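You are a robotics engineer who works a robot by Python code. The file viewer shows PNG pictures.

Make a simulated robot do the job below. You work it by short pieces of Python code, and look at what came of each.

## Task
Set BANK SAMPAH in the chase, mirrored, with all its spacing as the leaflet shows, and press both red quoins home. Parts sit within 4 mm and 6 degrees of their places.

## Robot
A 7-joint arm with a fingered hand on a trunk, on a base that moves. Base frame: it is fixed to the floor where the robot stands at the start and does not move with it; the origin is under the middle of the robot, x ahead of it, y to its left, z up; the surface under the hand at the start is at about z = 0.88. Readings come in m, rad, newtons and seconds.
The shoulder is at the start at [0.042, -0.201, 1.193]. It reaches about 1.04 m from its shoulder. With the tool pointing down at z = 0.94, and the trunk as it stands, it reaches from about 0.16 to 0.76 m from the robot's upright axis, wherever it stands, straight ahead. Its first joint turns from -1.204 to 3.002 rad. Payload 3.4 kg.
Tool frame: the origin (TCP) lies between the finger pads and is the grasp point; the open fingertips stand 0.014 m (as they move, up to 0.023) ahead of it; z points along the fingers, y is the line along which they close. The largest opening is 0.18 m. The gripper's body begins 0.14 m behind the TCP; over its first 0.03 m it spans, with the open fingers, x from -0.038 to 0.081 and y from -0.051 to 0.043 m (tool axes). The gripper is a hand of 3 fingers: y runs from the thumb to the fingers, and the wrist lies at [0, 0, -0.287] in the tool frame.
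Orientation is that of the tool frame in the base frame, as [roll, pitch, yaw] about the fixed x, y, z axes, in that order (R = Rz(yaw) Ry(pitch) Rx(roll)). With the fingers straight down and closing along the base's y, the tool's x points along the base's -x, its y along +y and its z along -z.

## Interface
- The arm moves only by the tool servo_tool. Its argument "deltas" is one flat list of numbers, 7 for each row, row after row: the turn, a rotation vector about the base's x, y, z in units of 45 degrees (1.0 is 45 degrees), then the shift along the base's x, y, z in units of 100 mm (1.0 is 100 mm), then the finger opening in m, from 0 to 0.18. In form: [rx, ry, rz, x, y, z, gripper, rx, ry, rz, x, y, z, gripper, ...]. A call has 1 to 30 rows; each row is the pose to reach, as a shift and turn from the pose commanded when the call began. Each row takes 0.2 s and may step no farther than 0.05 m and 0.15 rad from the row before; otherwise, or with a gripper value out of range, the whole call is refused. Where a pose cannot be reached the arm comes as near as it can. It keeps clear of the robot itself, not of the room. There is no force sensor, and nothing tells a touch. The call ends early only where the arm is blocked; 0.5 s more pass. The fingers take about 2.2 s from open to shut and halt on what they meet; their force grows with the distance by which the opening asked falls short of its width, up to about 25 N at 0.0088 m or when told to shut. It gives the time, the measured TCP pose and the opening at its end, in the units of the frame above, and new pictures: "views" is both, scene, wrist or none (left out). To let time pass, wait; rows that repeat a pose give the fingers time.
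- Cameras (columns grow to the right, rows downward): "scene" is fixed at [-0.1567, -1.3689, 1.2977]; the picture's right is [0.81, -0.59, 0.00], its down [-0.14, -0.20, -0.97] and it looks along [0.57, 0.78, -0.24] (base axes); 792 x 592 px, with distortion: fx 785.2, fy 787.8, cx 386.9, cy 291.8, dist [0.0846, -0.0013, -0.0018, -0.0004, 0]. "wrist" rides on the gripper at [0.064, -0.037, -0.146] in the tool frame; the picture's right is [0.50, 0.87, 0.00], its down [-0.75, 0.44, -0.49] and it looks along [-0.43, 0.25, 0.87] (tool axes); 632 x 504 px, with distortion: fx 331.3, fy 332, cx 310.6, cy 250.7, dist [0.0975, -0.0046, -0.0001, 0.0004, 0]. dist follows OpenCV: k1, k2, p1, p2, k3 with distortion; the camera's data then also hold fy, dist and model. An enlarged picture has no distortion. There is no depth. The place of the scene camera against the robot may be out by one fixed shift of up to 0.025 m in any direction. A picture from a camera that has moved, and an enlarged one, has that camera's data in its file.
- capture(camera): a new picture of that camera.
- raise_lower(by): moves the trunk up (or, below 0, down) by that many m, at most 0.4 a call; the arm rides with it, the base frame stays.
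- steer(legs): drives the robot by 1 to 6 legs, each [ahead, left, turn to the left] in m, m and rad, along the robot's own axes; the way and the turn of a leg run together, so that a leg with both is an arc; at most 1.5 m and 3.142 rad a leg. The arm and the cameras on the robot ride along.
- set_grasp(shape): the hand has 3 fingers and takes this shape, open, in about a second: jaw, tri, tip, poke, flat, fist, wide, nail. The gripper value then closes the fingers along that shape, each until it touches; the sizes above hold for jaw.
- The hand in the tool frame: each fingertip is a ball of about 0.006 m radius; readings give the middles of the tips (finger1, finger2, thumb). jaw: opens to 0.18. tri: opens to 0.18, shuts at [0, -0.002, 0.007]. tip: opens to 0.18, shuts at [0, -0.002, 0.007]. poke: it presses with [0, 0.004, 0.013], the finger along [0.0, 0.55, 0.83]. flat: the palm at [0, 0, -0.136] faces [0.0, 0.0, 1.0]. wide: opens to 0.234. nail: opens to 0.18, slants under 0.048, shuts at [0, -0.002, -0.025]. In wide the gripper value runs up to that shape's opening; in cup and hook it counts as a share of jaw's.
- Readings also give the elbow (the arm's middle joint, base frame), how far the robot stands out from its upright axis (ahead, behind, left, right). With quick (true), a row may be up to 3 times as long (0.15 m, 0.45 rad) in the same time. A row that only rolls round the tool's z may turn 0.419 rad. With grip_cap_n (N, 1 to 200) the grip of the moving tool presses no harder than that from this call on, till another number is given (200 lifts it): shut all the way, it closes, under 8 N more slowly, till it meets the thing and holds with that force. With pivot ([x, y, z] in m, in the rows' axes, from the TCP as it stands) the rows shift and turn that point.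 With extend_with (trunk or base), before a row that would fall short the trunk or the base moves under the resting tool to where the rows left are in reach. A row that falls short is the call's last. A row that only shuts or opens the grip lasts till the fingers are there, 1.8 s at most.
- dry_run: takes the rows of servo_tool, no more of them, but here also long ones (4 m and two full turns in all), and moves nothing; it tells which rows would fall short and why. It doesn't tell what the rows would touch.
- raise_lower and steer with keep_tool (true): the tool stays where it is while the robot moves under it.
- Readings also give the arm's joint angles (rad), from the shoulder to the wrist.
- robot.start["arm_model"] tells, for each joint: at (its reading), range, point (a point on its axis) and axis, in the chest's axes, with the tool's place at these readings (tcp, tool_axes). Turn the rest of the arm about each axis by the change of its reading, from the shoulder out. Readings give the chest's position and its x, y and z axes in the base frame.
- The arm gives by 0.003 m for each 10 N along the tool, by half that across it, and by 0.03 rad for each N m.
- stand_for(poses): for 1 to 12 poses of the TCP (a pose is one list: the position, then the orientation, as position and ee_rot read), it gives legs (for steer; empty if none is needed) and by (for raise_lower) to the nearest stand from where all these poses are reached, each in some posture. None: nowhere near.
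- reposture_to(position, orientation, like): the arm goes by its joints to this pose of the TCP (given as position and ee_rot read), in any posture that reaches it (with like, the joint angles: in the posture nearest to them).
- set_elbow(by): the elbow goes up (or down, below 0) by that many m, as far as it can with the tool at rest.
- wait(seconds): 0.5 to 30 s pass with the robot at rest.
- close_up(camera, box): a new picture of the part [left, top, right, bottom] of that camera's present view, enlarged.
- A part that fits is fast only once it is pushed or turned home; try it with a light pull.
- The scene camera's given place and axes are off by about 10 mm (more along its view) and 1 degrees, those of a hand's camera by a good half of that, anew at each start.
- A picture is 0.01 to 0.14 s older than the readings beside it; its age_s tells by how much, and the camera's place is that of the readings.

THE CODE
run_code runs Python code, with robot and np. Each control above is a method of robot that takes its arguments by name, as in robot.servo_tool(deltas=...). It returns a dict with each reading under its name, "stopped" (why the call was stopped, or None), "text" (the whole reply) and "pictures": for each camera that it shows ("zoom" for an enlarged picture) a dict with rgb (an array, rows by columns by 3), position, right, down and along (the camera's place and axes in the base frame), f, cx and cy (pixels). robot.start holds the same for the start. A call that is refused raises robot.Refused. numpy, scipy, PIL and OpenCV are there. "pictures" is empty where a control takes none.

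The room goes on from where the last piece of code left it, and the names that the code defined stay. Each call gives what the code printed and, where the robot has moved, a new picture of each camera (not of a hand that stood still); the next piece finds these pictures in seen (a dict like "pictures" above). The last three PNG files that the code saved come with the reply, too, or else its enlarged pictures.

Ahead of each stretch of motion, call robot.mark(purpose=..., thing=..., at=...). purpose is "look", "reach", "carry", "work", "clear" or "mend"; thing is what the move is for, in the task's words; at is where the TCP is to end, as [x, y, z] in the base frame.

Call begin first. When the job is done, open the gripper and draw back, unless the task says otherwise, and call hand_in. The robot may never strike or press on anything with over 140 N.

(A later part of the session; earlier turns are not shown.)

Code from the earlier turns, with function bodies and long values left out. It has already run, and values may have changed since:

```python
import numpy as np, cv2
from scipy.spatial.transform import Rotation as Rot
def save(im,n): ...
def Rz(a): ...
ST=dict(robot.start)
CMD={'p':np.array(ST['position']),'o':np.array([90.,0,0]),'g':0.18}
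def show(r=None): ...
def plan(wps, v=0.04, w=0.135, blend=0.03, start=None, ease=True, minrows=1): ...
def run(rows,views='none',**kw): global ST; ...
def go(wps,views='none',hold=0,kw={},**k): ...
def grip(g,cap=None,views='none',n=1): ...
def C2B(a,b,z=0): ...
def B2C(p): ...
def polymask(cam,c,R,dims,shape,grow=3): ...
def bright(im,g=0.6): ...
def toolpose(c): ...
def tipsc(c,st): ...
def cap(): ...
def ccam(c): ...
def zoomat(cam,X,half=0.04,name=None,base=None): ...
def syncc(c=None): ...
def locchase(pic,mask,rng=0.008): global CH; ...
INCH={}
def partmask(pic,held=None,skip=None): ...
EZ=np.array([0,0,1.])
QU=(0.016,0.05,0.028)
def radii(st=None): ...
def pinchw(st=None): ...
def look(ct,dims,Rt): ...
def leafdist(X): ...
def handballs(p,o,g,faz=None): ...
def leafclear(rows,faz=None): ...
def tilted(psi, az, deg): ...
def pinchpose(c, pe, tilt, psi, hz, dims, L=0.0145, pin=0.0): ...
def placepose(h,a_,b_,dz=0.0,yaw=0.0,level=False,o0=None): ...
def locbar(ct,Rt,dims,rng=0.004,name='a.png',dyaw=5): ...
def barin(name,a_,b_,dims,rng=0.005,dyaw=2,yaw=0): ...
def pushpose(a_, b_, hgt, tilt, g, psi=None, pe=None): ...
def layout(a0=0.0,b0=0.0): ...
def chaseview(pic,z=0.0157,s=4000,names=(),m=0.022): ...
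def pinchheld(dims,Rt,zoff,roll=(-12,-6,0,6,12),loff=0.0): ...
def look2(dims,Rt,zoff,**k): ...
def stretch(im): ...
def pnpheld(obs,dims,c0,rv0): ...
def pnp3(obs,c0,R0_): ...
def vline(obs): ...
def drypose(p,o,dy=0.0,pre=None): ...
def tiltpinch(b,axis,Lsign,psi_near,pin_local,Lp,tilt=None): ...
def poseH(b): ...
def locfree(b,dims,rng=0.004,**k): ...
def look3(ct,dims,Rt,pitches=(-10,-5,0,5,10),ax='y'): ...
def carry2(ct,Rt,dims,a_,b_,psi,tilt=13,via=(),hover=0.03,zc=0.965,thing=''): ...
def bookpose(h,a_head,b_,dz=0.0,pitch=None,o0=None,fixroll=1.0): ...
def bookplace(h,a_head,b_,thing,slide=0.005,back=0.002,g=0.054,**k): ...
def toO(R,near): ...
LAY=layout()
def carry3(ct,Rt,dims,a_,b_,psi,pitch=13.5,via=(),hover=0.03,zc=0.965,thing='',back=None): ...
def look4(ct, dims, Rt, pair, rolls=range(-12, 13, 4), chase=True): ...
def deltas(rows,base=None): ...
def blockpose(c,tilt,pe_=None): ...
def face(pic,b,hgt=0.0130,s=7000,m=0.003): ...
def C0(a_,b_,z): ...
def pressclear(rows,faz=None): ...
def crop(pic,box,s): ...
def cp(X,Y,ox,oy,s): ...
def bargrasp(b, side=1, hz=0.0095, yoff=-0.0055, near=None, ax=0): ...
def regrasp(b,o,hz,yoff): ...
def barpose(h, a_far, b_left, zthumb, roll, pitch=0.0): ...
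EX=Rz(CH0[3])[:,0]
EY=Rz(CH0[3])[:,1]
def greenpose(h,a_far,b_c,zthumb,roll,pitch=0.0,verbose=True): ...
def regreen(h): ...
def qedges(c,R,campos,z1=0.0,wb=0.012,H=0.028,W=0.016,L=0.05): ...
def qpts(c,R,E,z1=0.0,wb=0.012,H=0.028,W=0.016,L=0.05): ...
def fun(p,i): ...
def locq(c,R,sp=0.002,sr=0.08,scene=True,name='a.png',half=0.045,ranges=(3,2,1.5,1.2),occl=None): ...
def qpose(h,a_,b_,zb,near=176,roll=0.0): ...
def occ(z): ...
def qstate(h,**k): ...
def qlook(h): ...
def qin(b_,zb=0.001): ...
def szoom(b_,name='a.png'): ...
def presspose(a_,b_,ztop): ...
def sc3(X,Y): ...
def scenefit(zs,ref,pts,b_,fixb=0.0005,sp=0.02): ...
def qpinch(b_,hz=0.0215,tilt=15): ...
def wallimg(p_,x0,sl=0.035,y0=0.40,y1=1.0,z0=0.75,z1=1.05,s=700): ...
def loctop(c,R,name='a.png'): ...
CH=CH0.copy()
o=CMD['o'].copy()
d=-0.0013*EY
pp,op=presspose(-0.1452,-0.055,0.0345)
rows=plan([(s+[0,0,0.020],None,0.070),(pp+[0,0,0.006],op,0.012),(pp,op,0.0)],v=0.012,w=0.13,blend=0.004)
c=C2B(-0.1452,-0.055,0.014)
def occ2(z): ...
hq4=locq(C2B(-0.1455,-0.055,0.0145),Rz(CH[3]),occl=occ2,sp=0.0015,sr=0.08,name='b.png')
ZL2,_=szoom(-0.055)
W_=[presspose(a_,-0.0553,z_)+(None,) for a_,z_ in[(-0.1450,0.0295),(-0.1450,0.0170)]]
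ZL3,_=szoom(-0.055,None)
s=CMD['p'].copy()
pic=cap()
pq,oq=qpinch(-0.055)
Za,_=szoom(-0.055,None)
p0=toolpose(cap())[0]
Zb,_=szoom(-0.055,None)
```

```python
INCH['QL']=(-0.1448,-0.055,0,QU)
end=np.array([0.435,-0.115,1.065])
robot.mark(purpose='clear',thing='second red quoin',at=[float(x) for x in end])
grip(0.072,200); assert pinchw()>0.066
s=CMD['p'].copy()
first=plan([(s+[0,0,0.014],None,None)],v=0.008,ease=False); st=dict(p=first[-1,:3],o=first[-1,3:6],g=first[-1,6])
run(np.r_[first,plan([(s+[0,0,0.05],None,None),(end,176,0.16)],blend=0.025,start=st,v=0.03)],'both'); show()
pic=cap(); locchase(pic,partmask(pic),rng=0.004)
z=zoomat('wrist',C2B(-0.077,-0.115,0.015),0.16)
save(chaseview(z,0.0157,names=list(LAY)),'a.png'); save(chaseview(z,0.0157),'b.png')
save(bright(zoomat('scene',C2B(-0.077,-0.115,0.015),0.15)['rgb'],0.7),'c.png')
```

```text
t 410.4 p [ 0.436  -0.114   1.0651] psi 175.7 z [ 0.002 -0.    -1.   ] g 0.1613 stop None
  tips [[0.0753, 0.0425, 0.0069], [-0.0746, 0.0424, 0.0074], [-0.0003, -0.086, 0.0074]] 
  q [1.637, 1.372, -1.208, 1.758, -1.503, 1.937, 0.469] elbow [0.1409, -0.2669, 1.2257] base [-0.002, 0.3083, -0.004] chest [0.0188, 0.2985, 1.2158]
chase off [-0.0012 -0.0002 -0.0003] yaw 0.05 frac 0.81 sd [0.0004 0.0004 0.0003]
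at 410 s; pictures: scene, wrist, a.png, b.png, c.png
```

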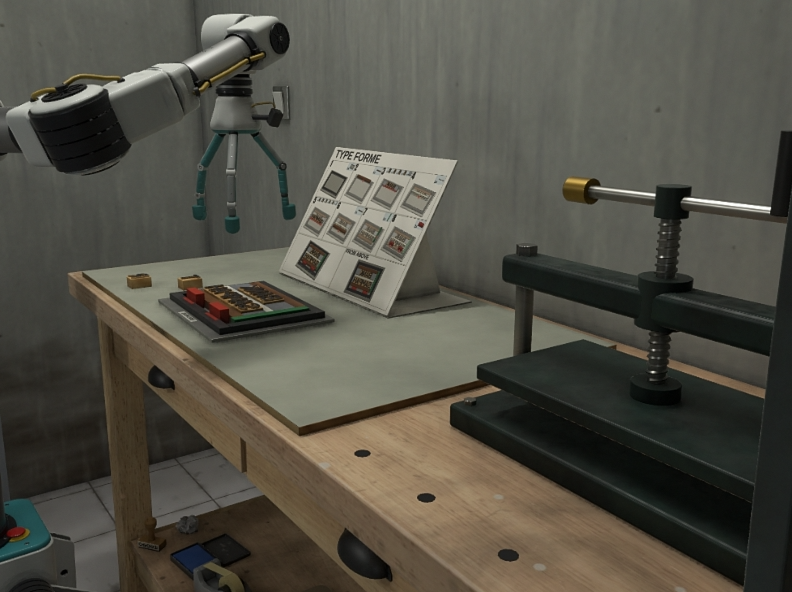

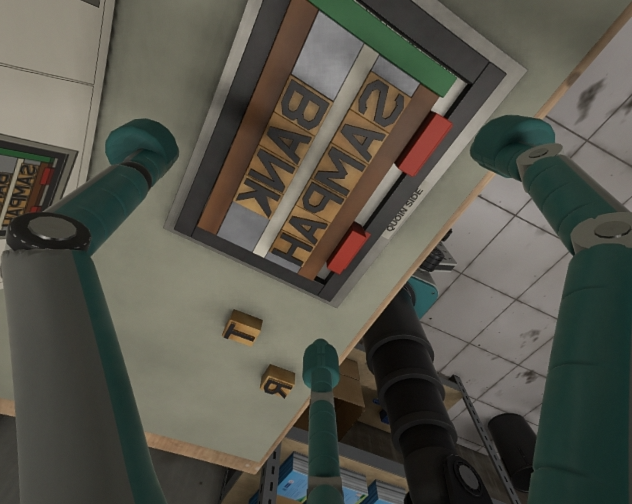

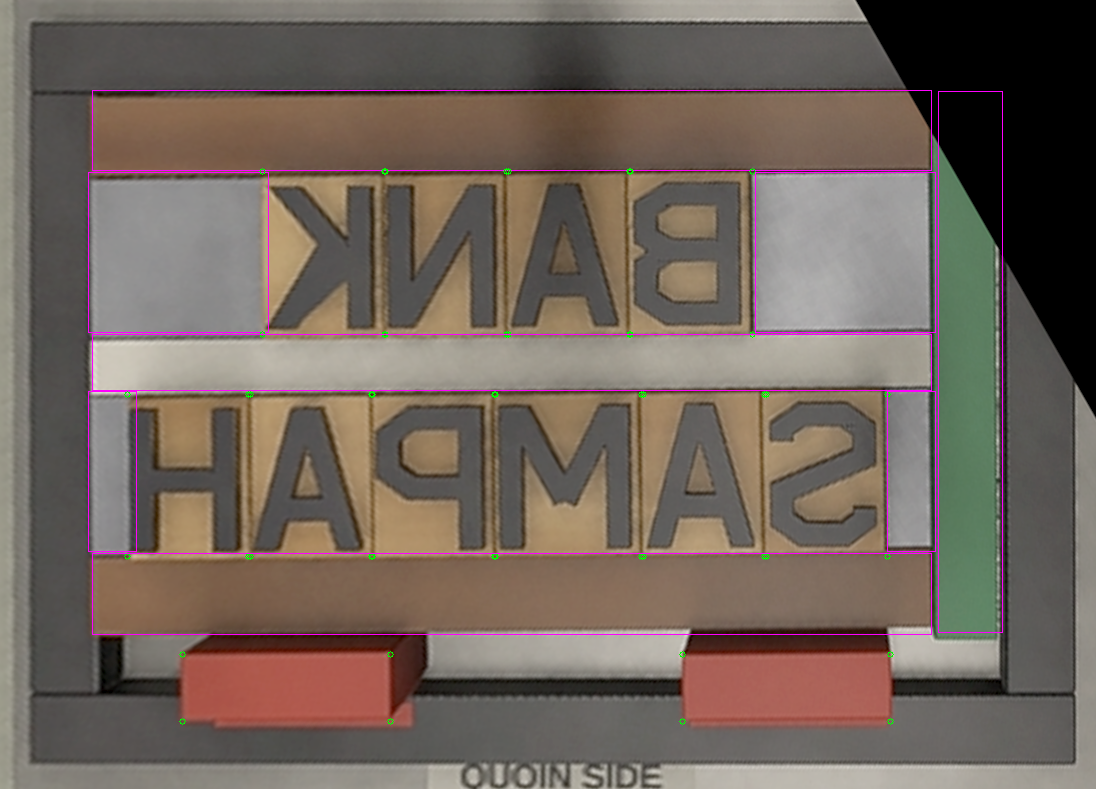

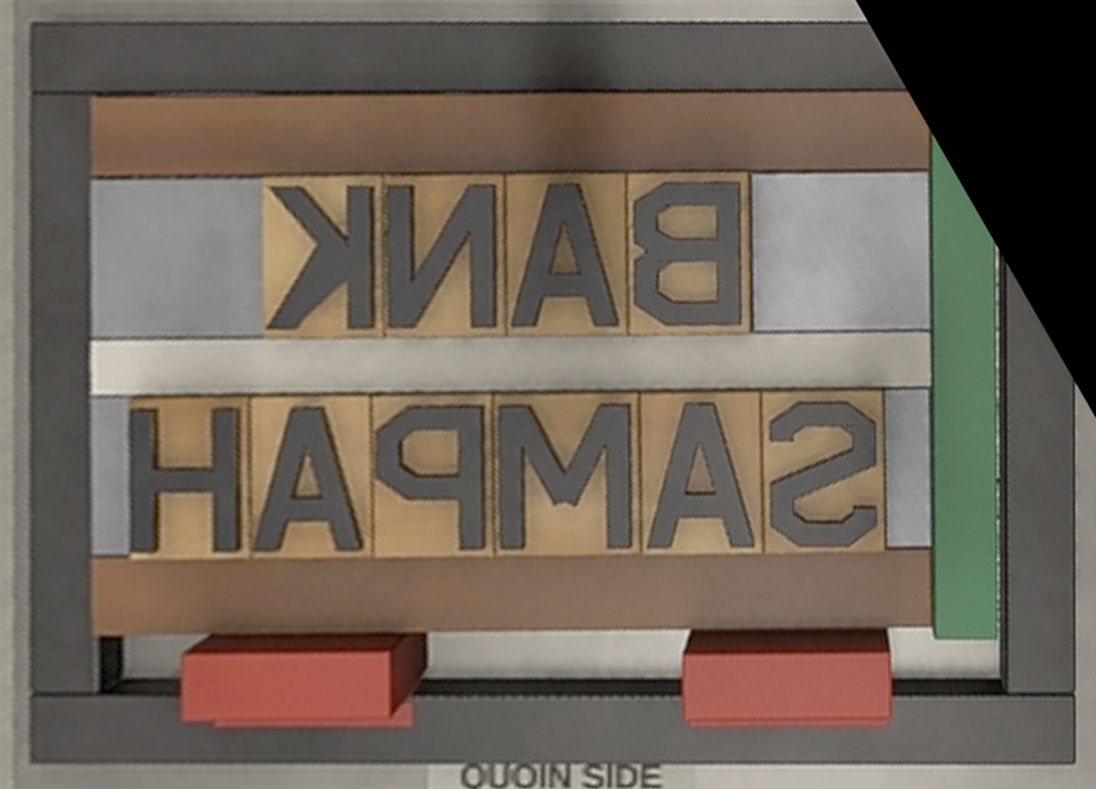

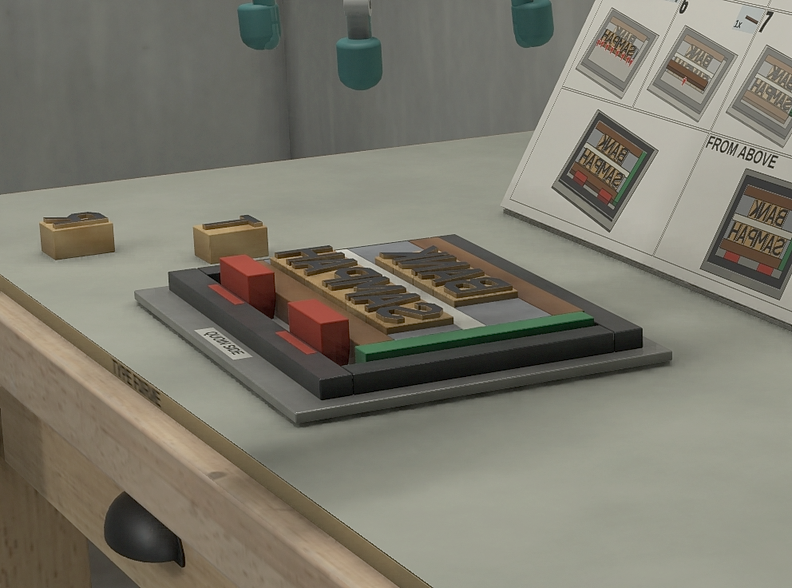

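Request:
hand_in()

```text
Handed in.
```

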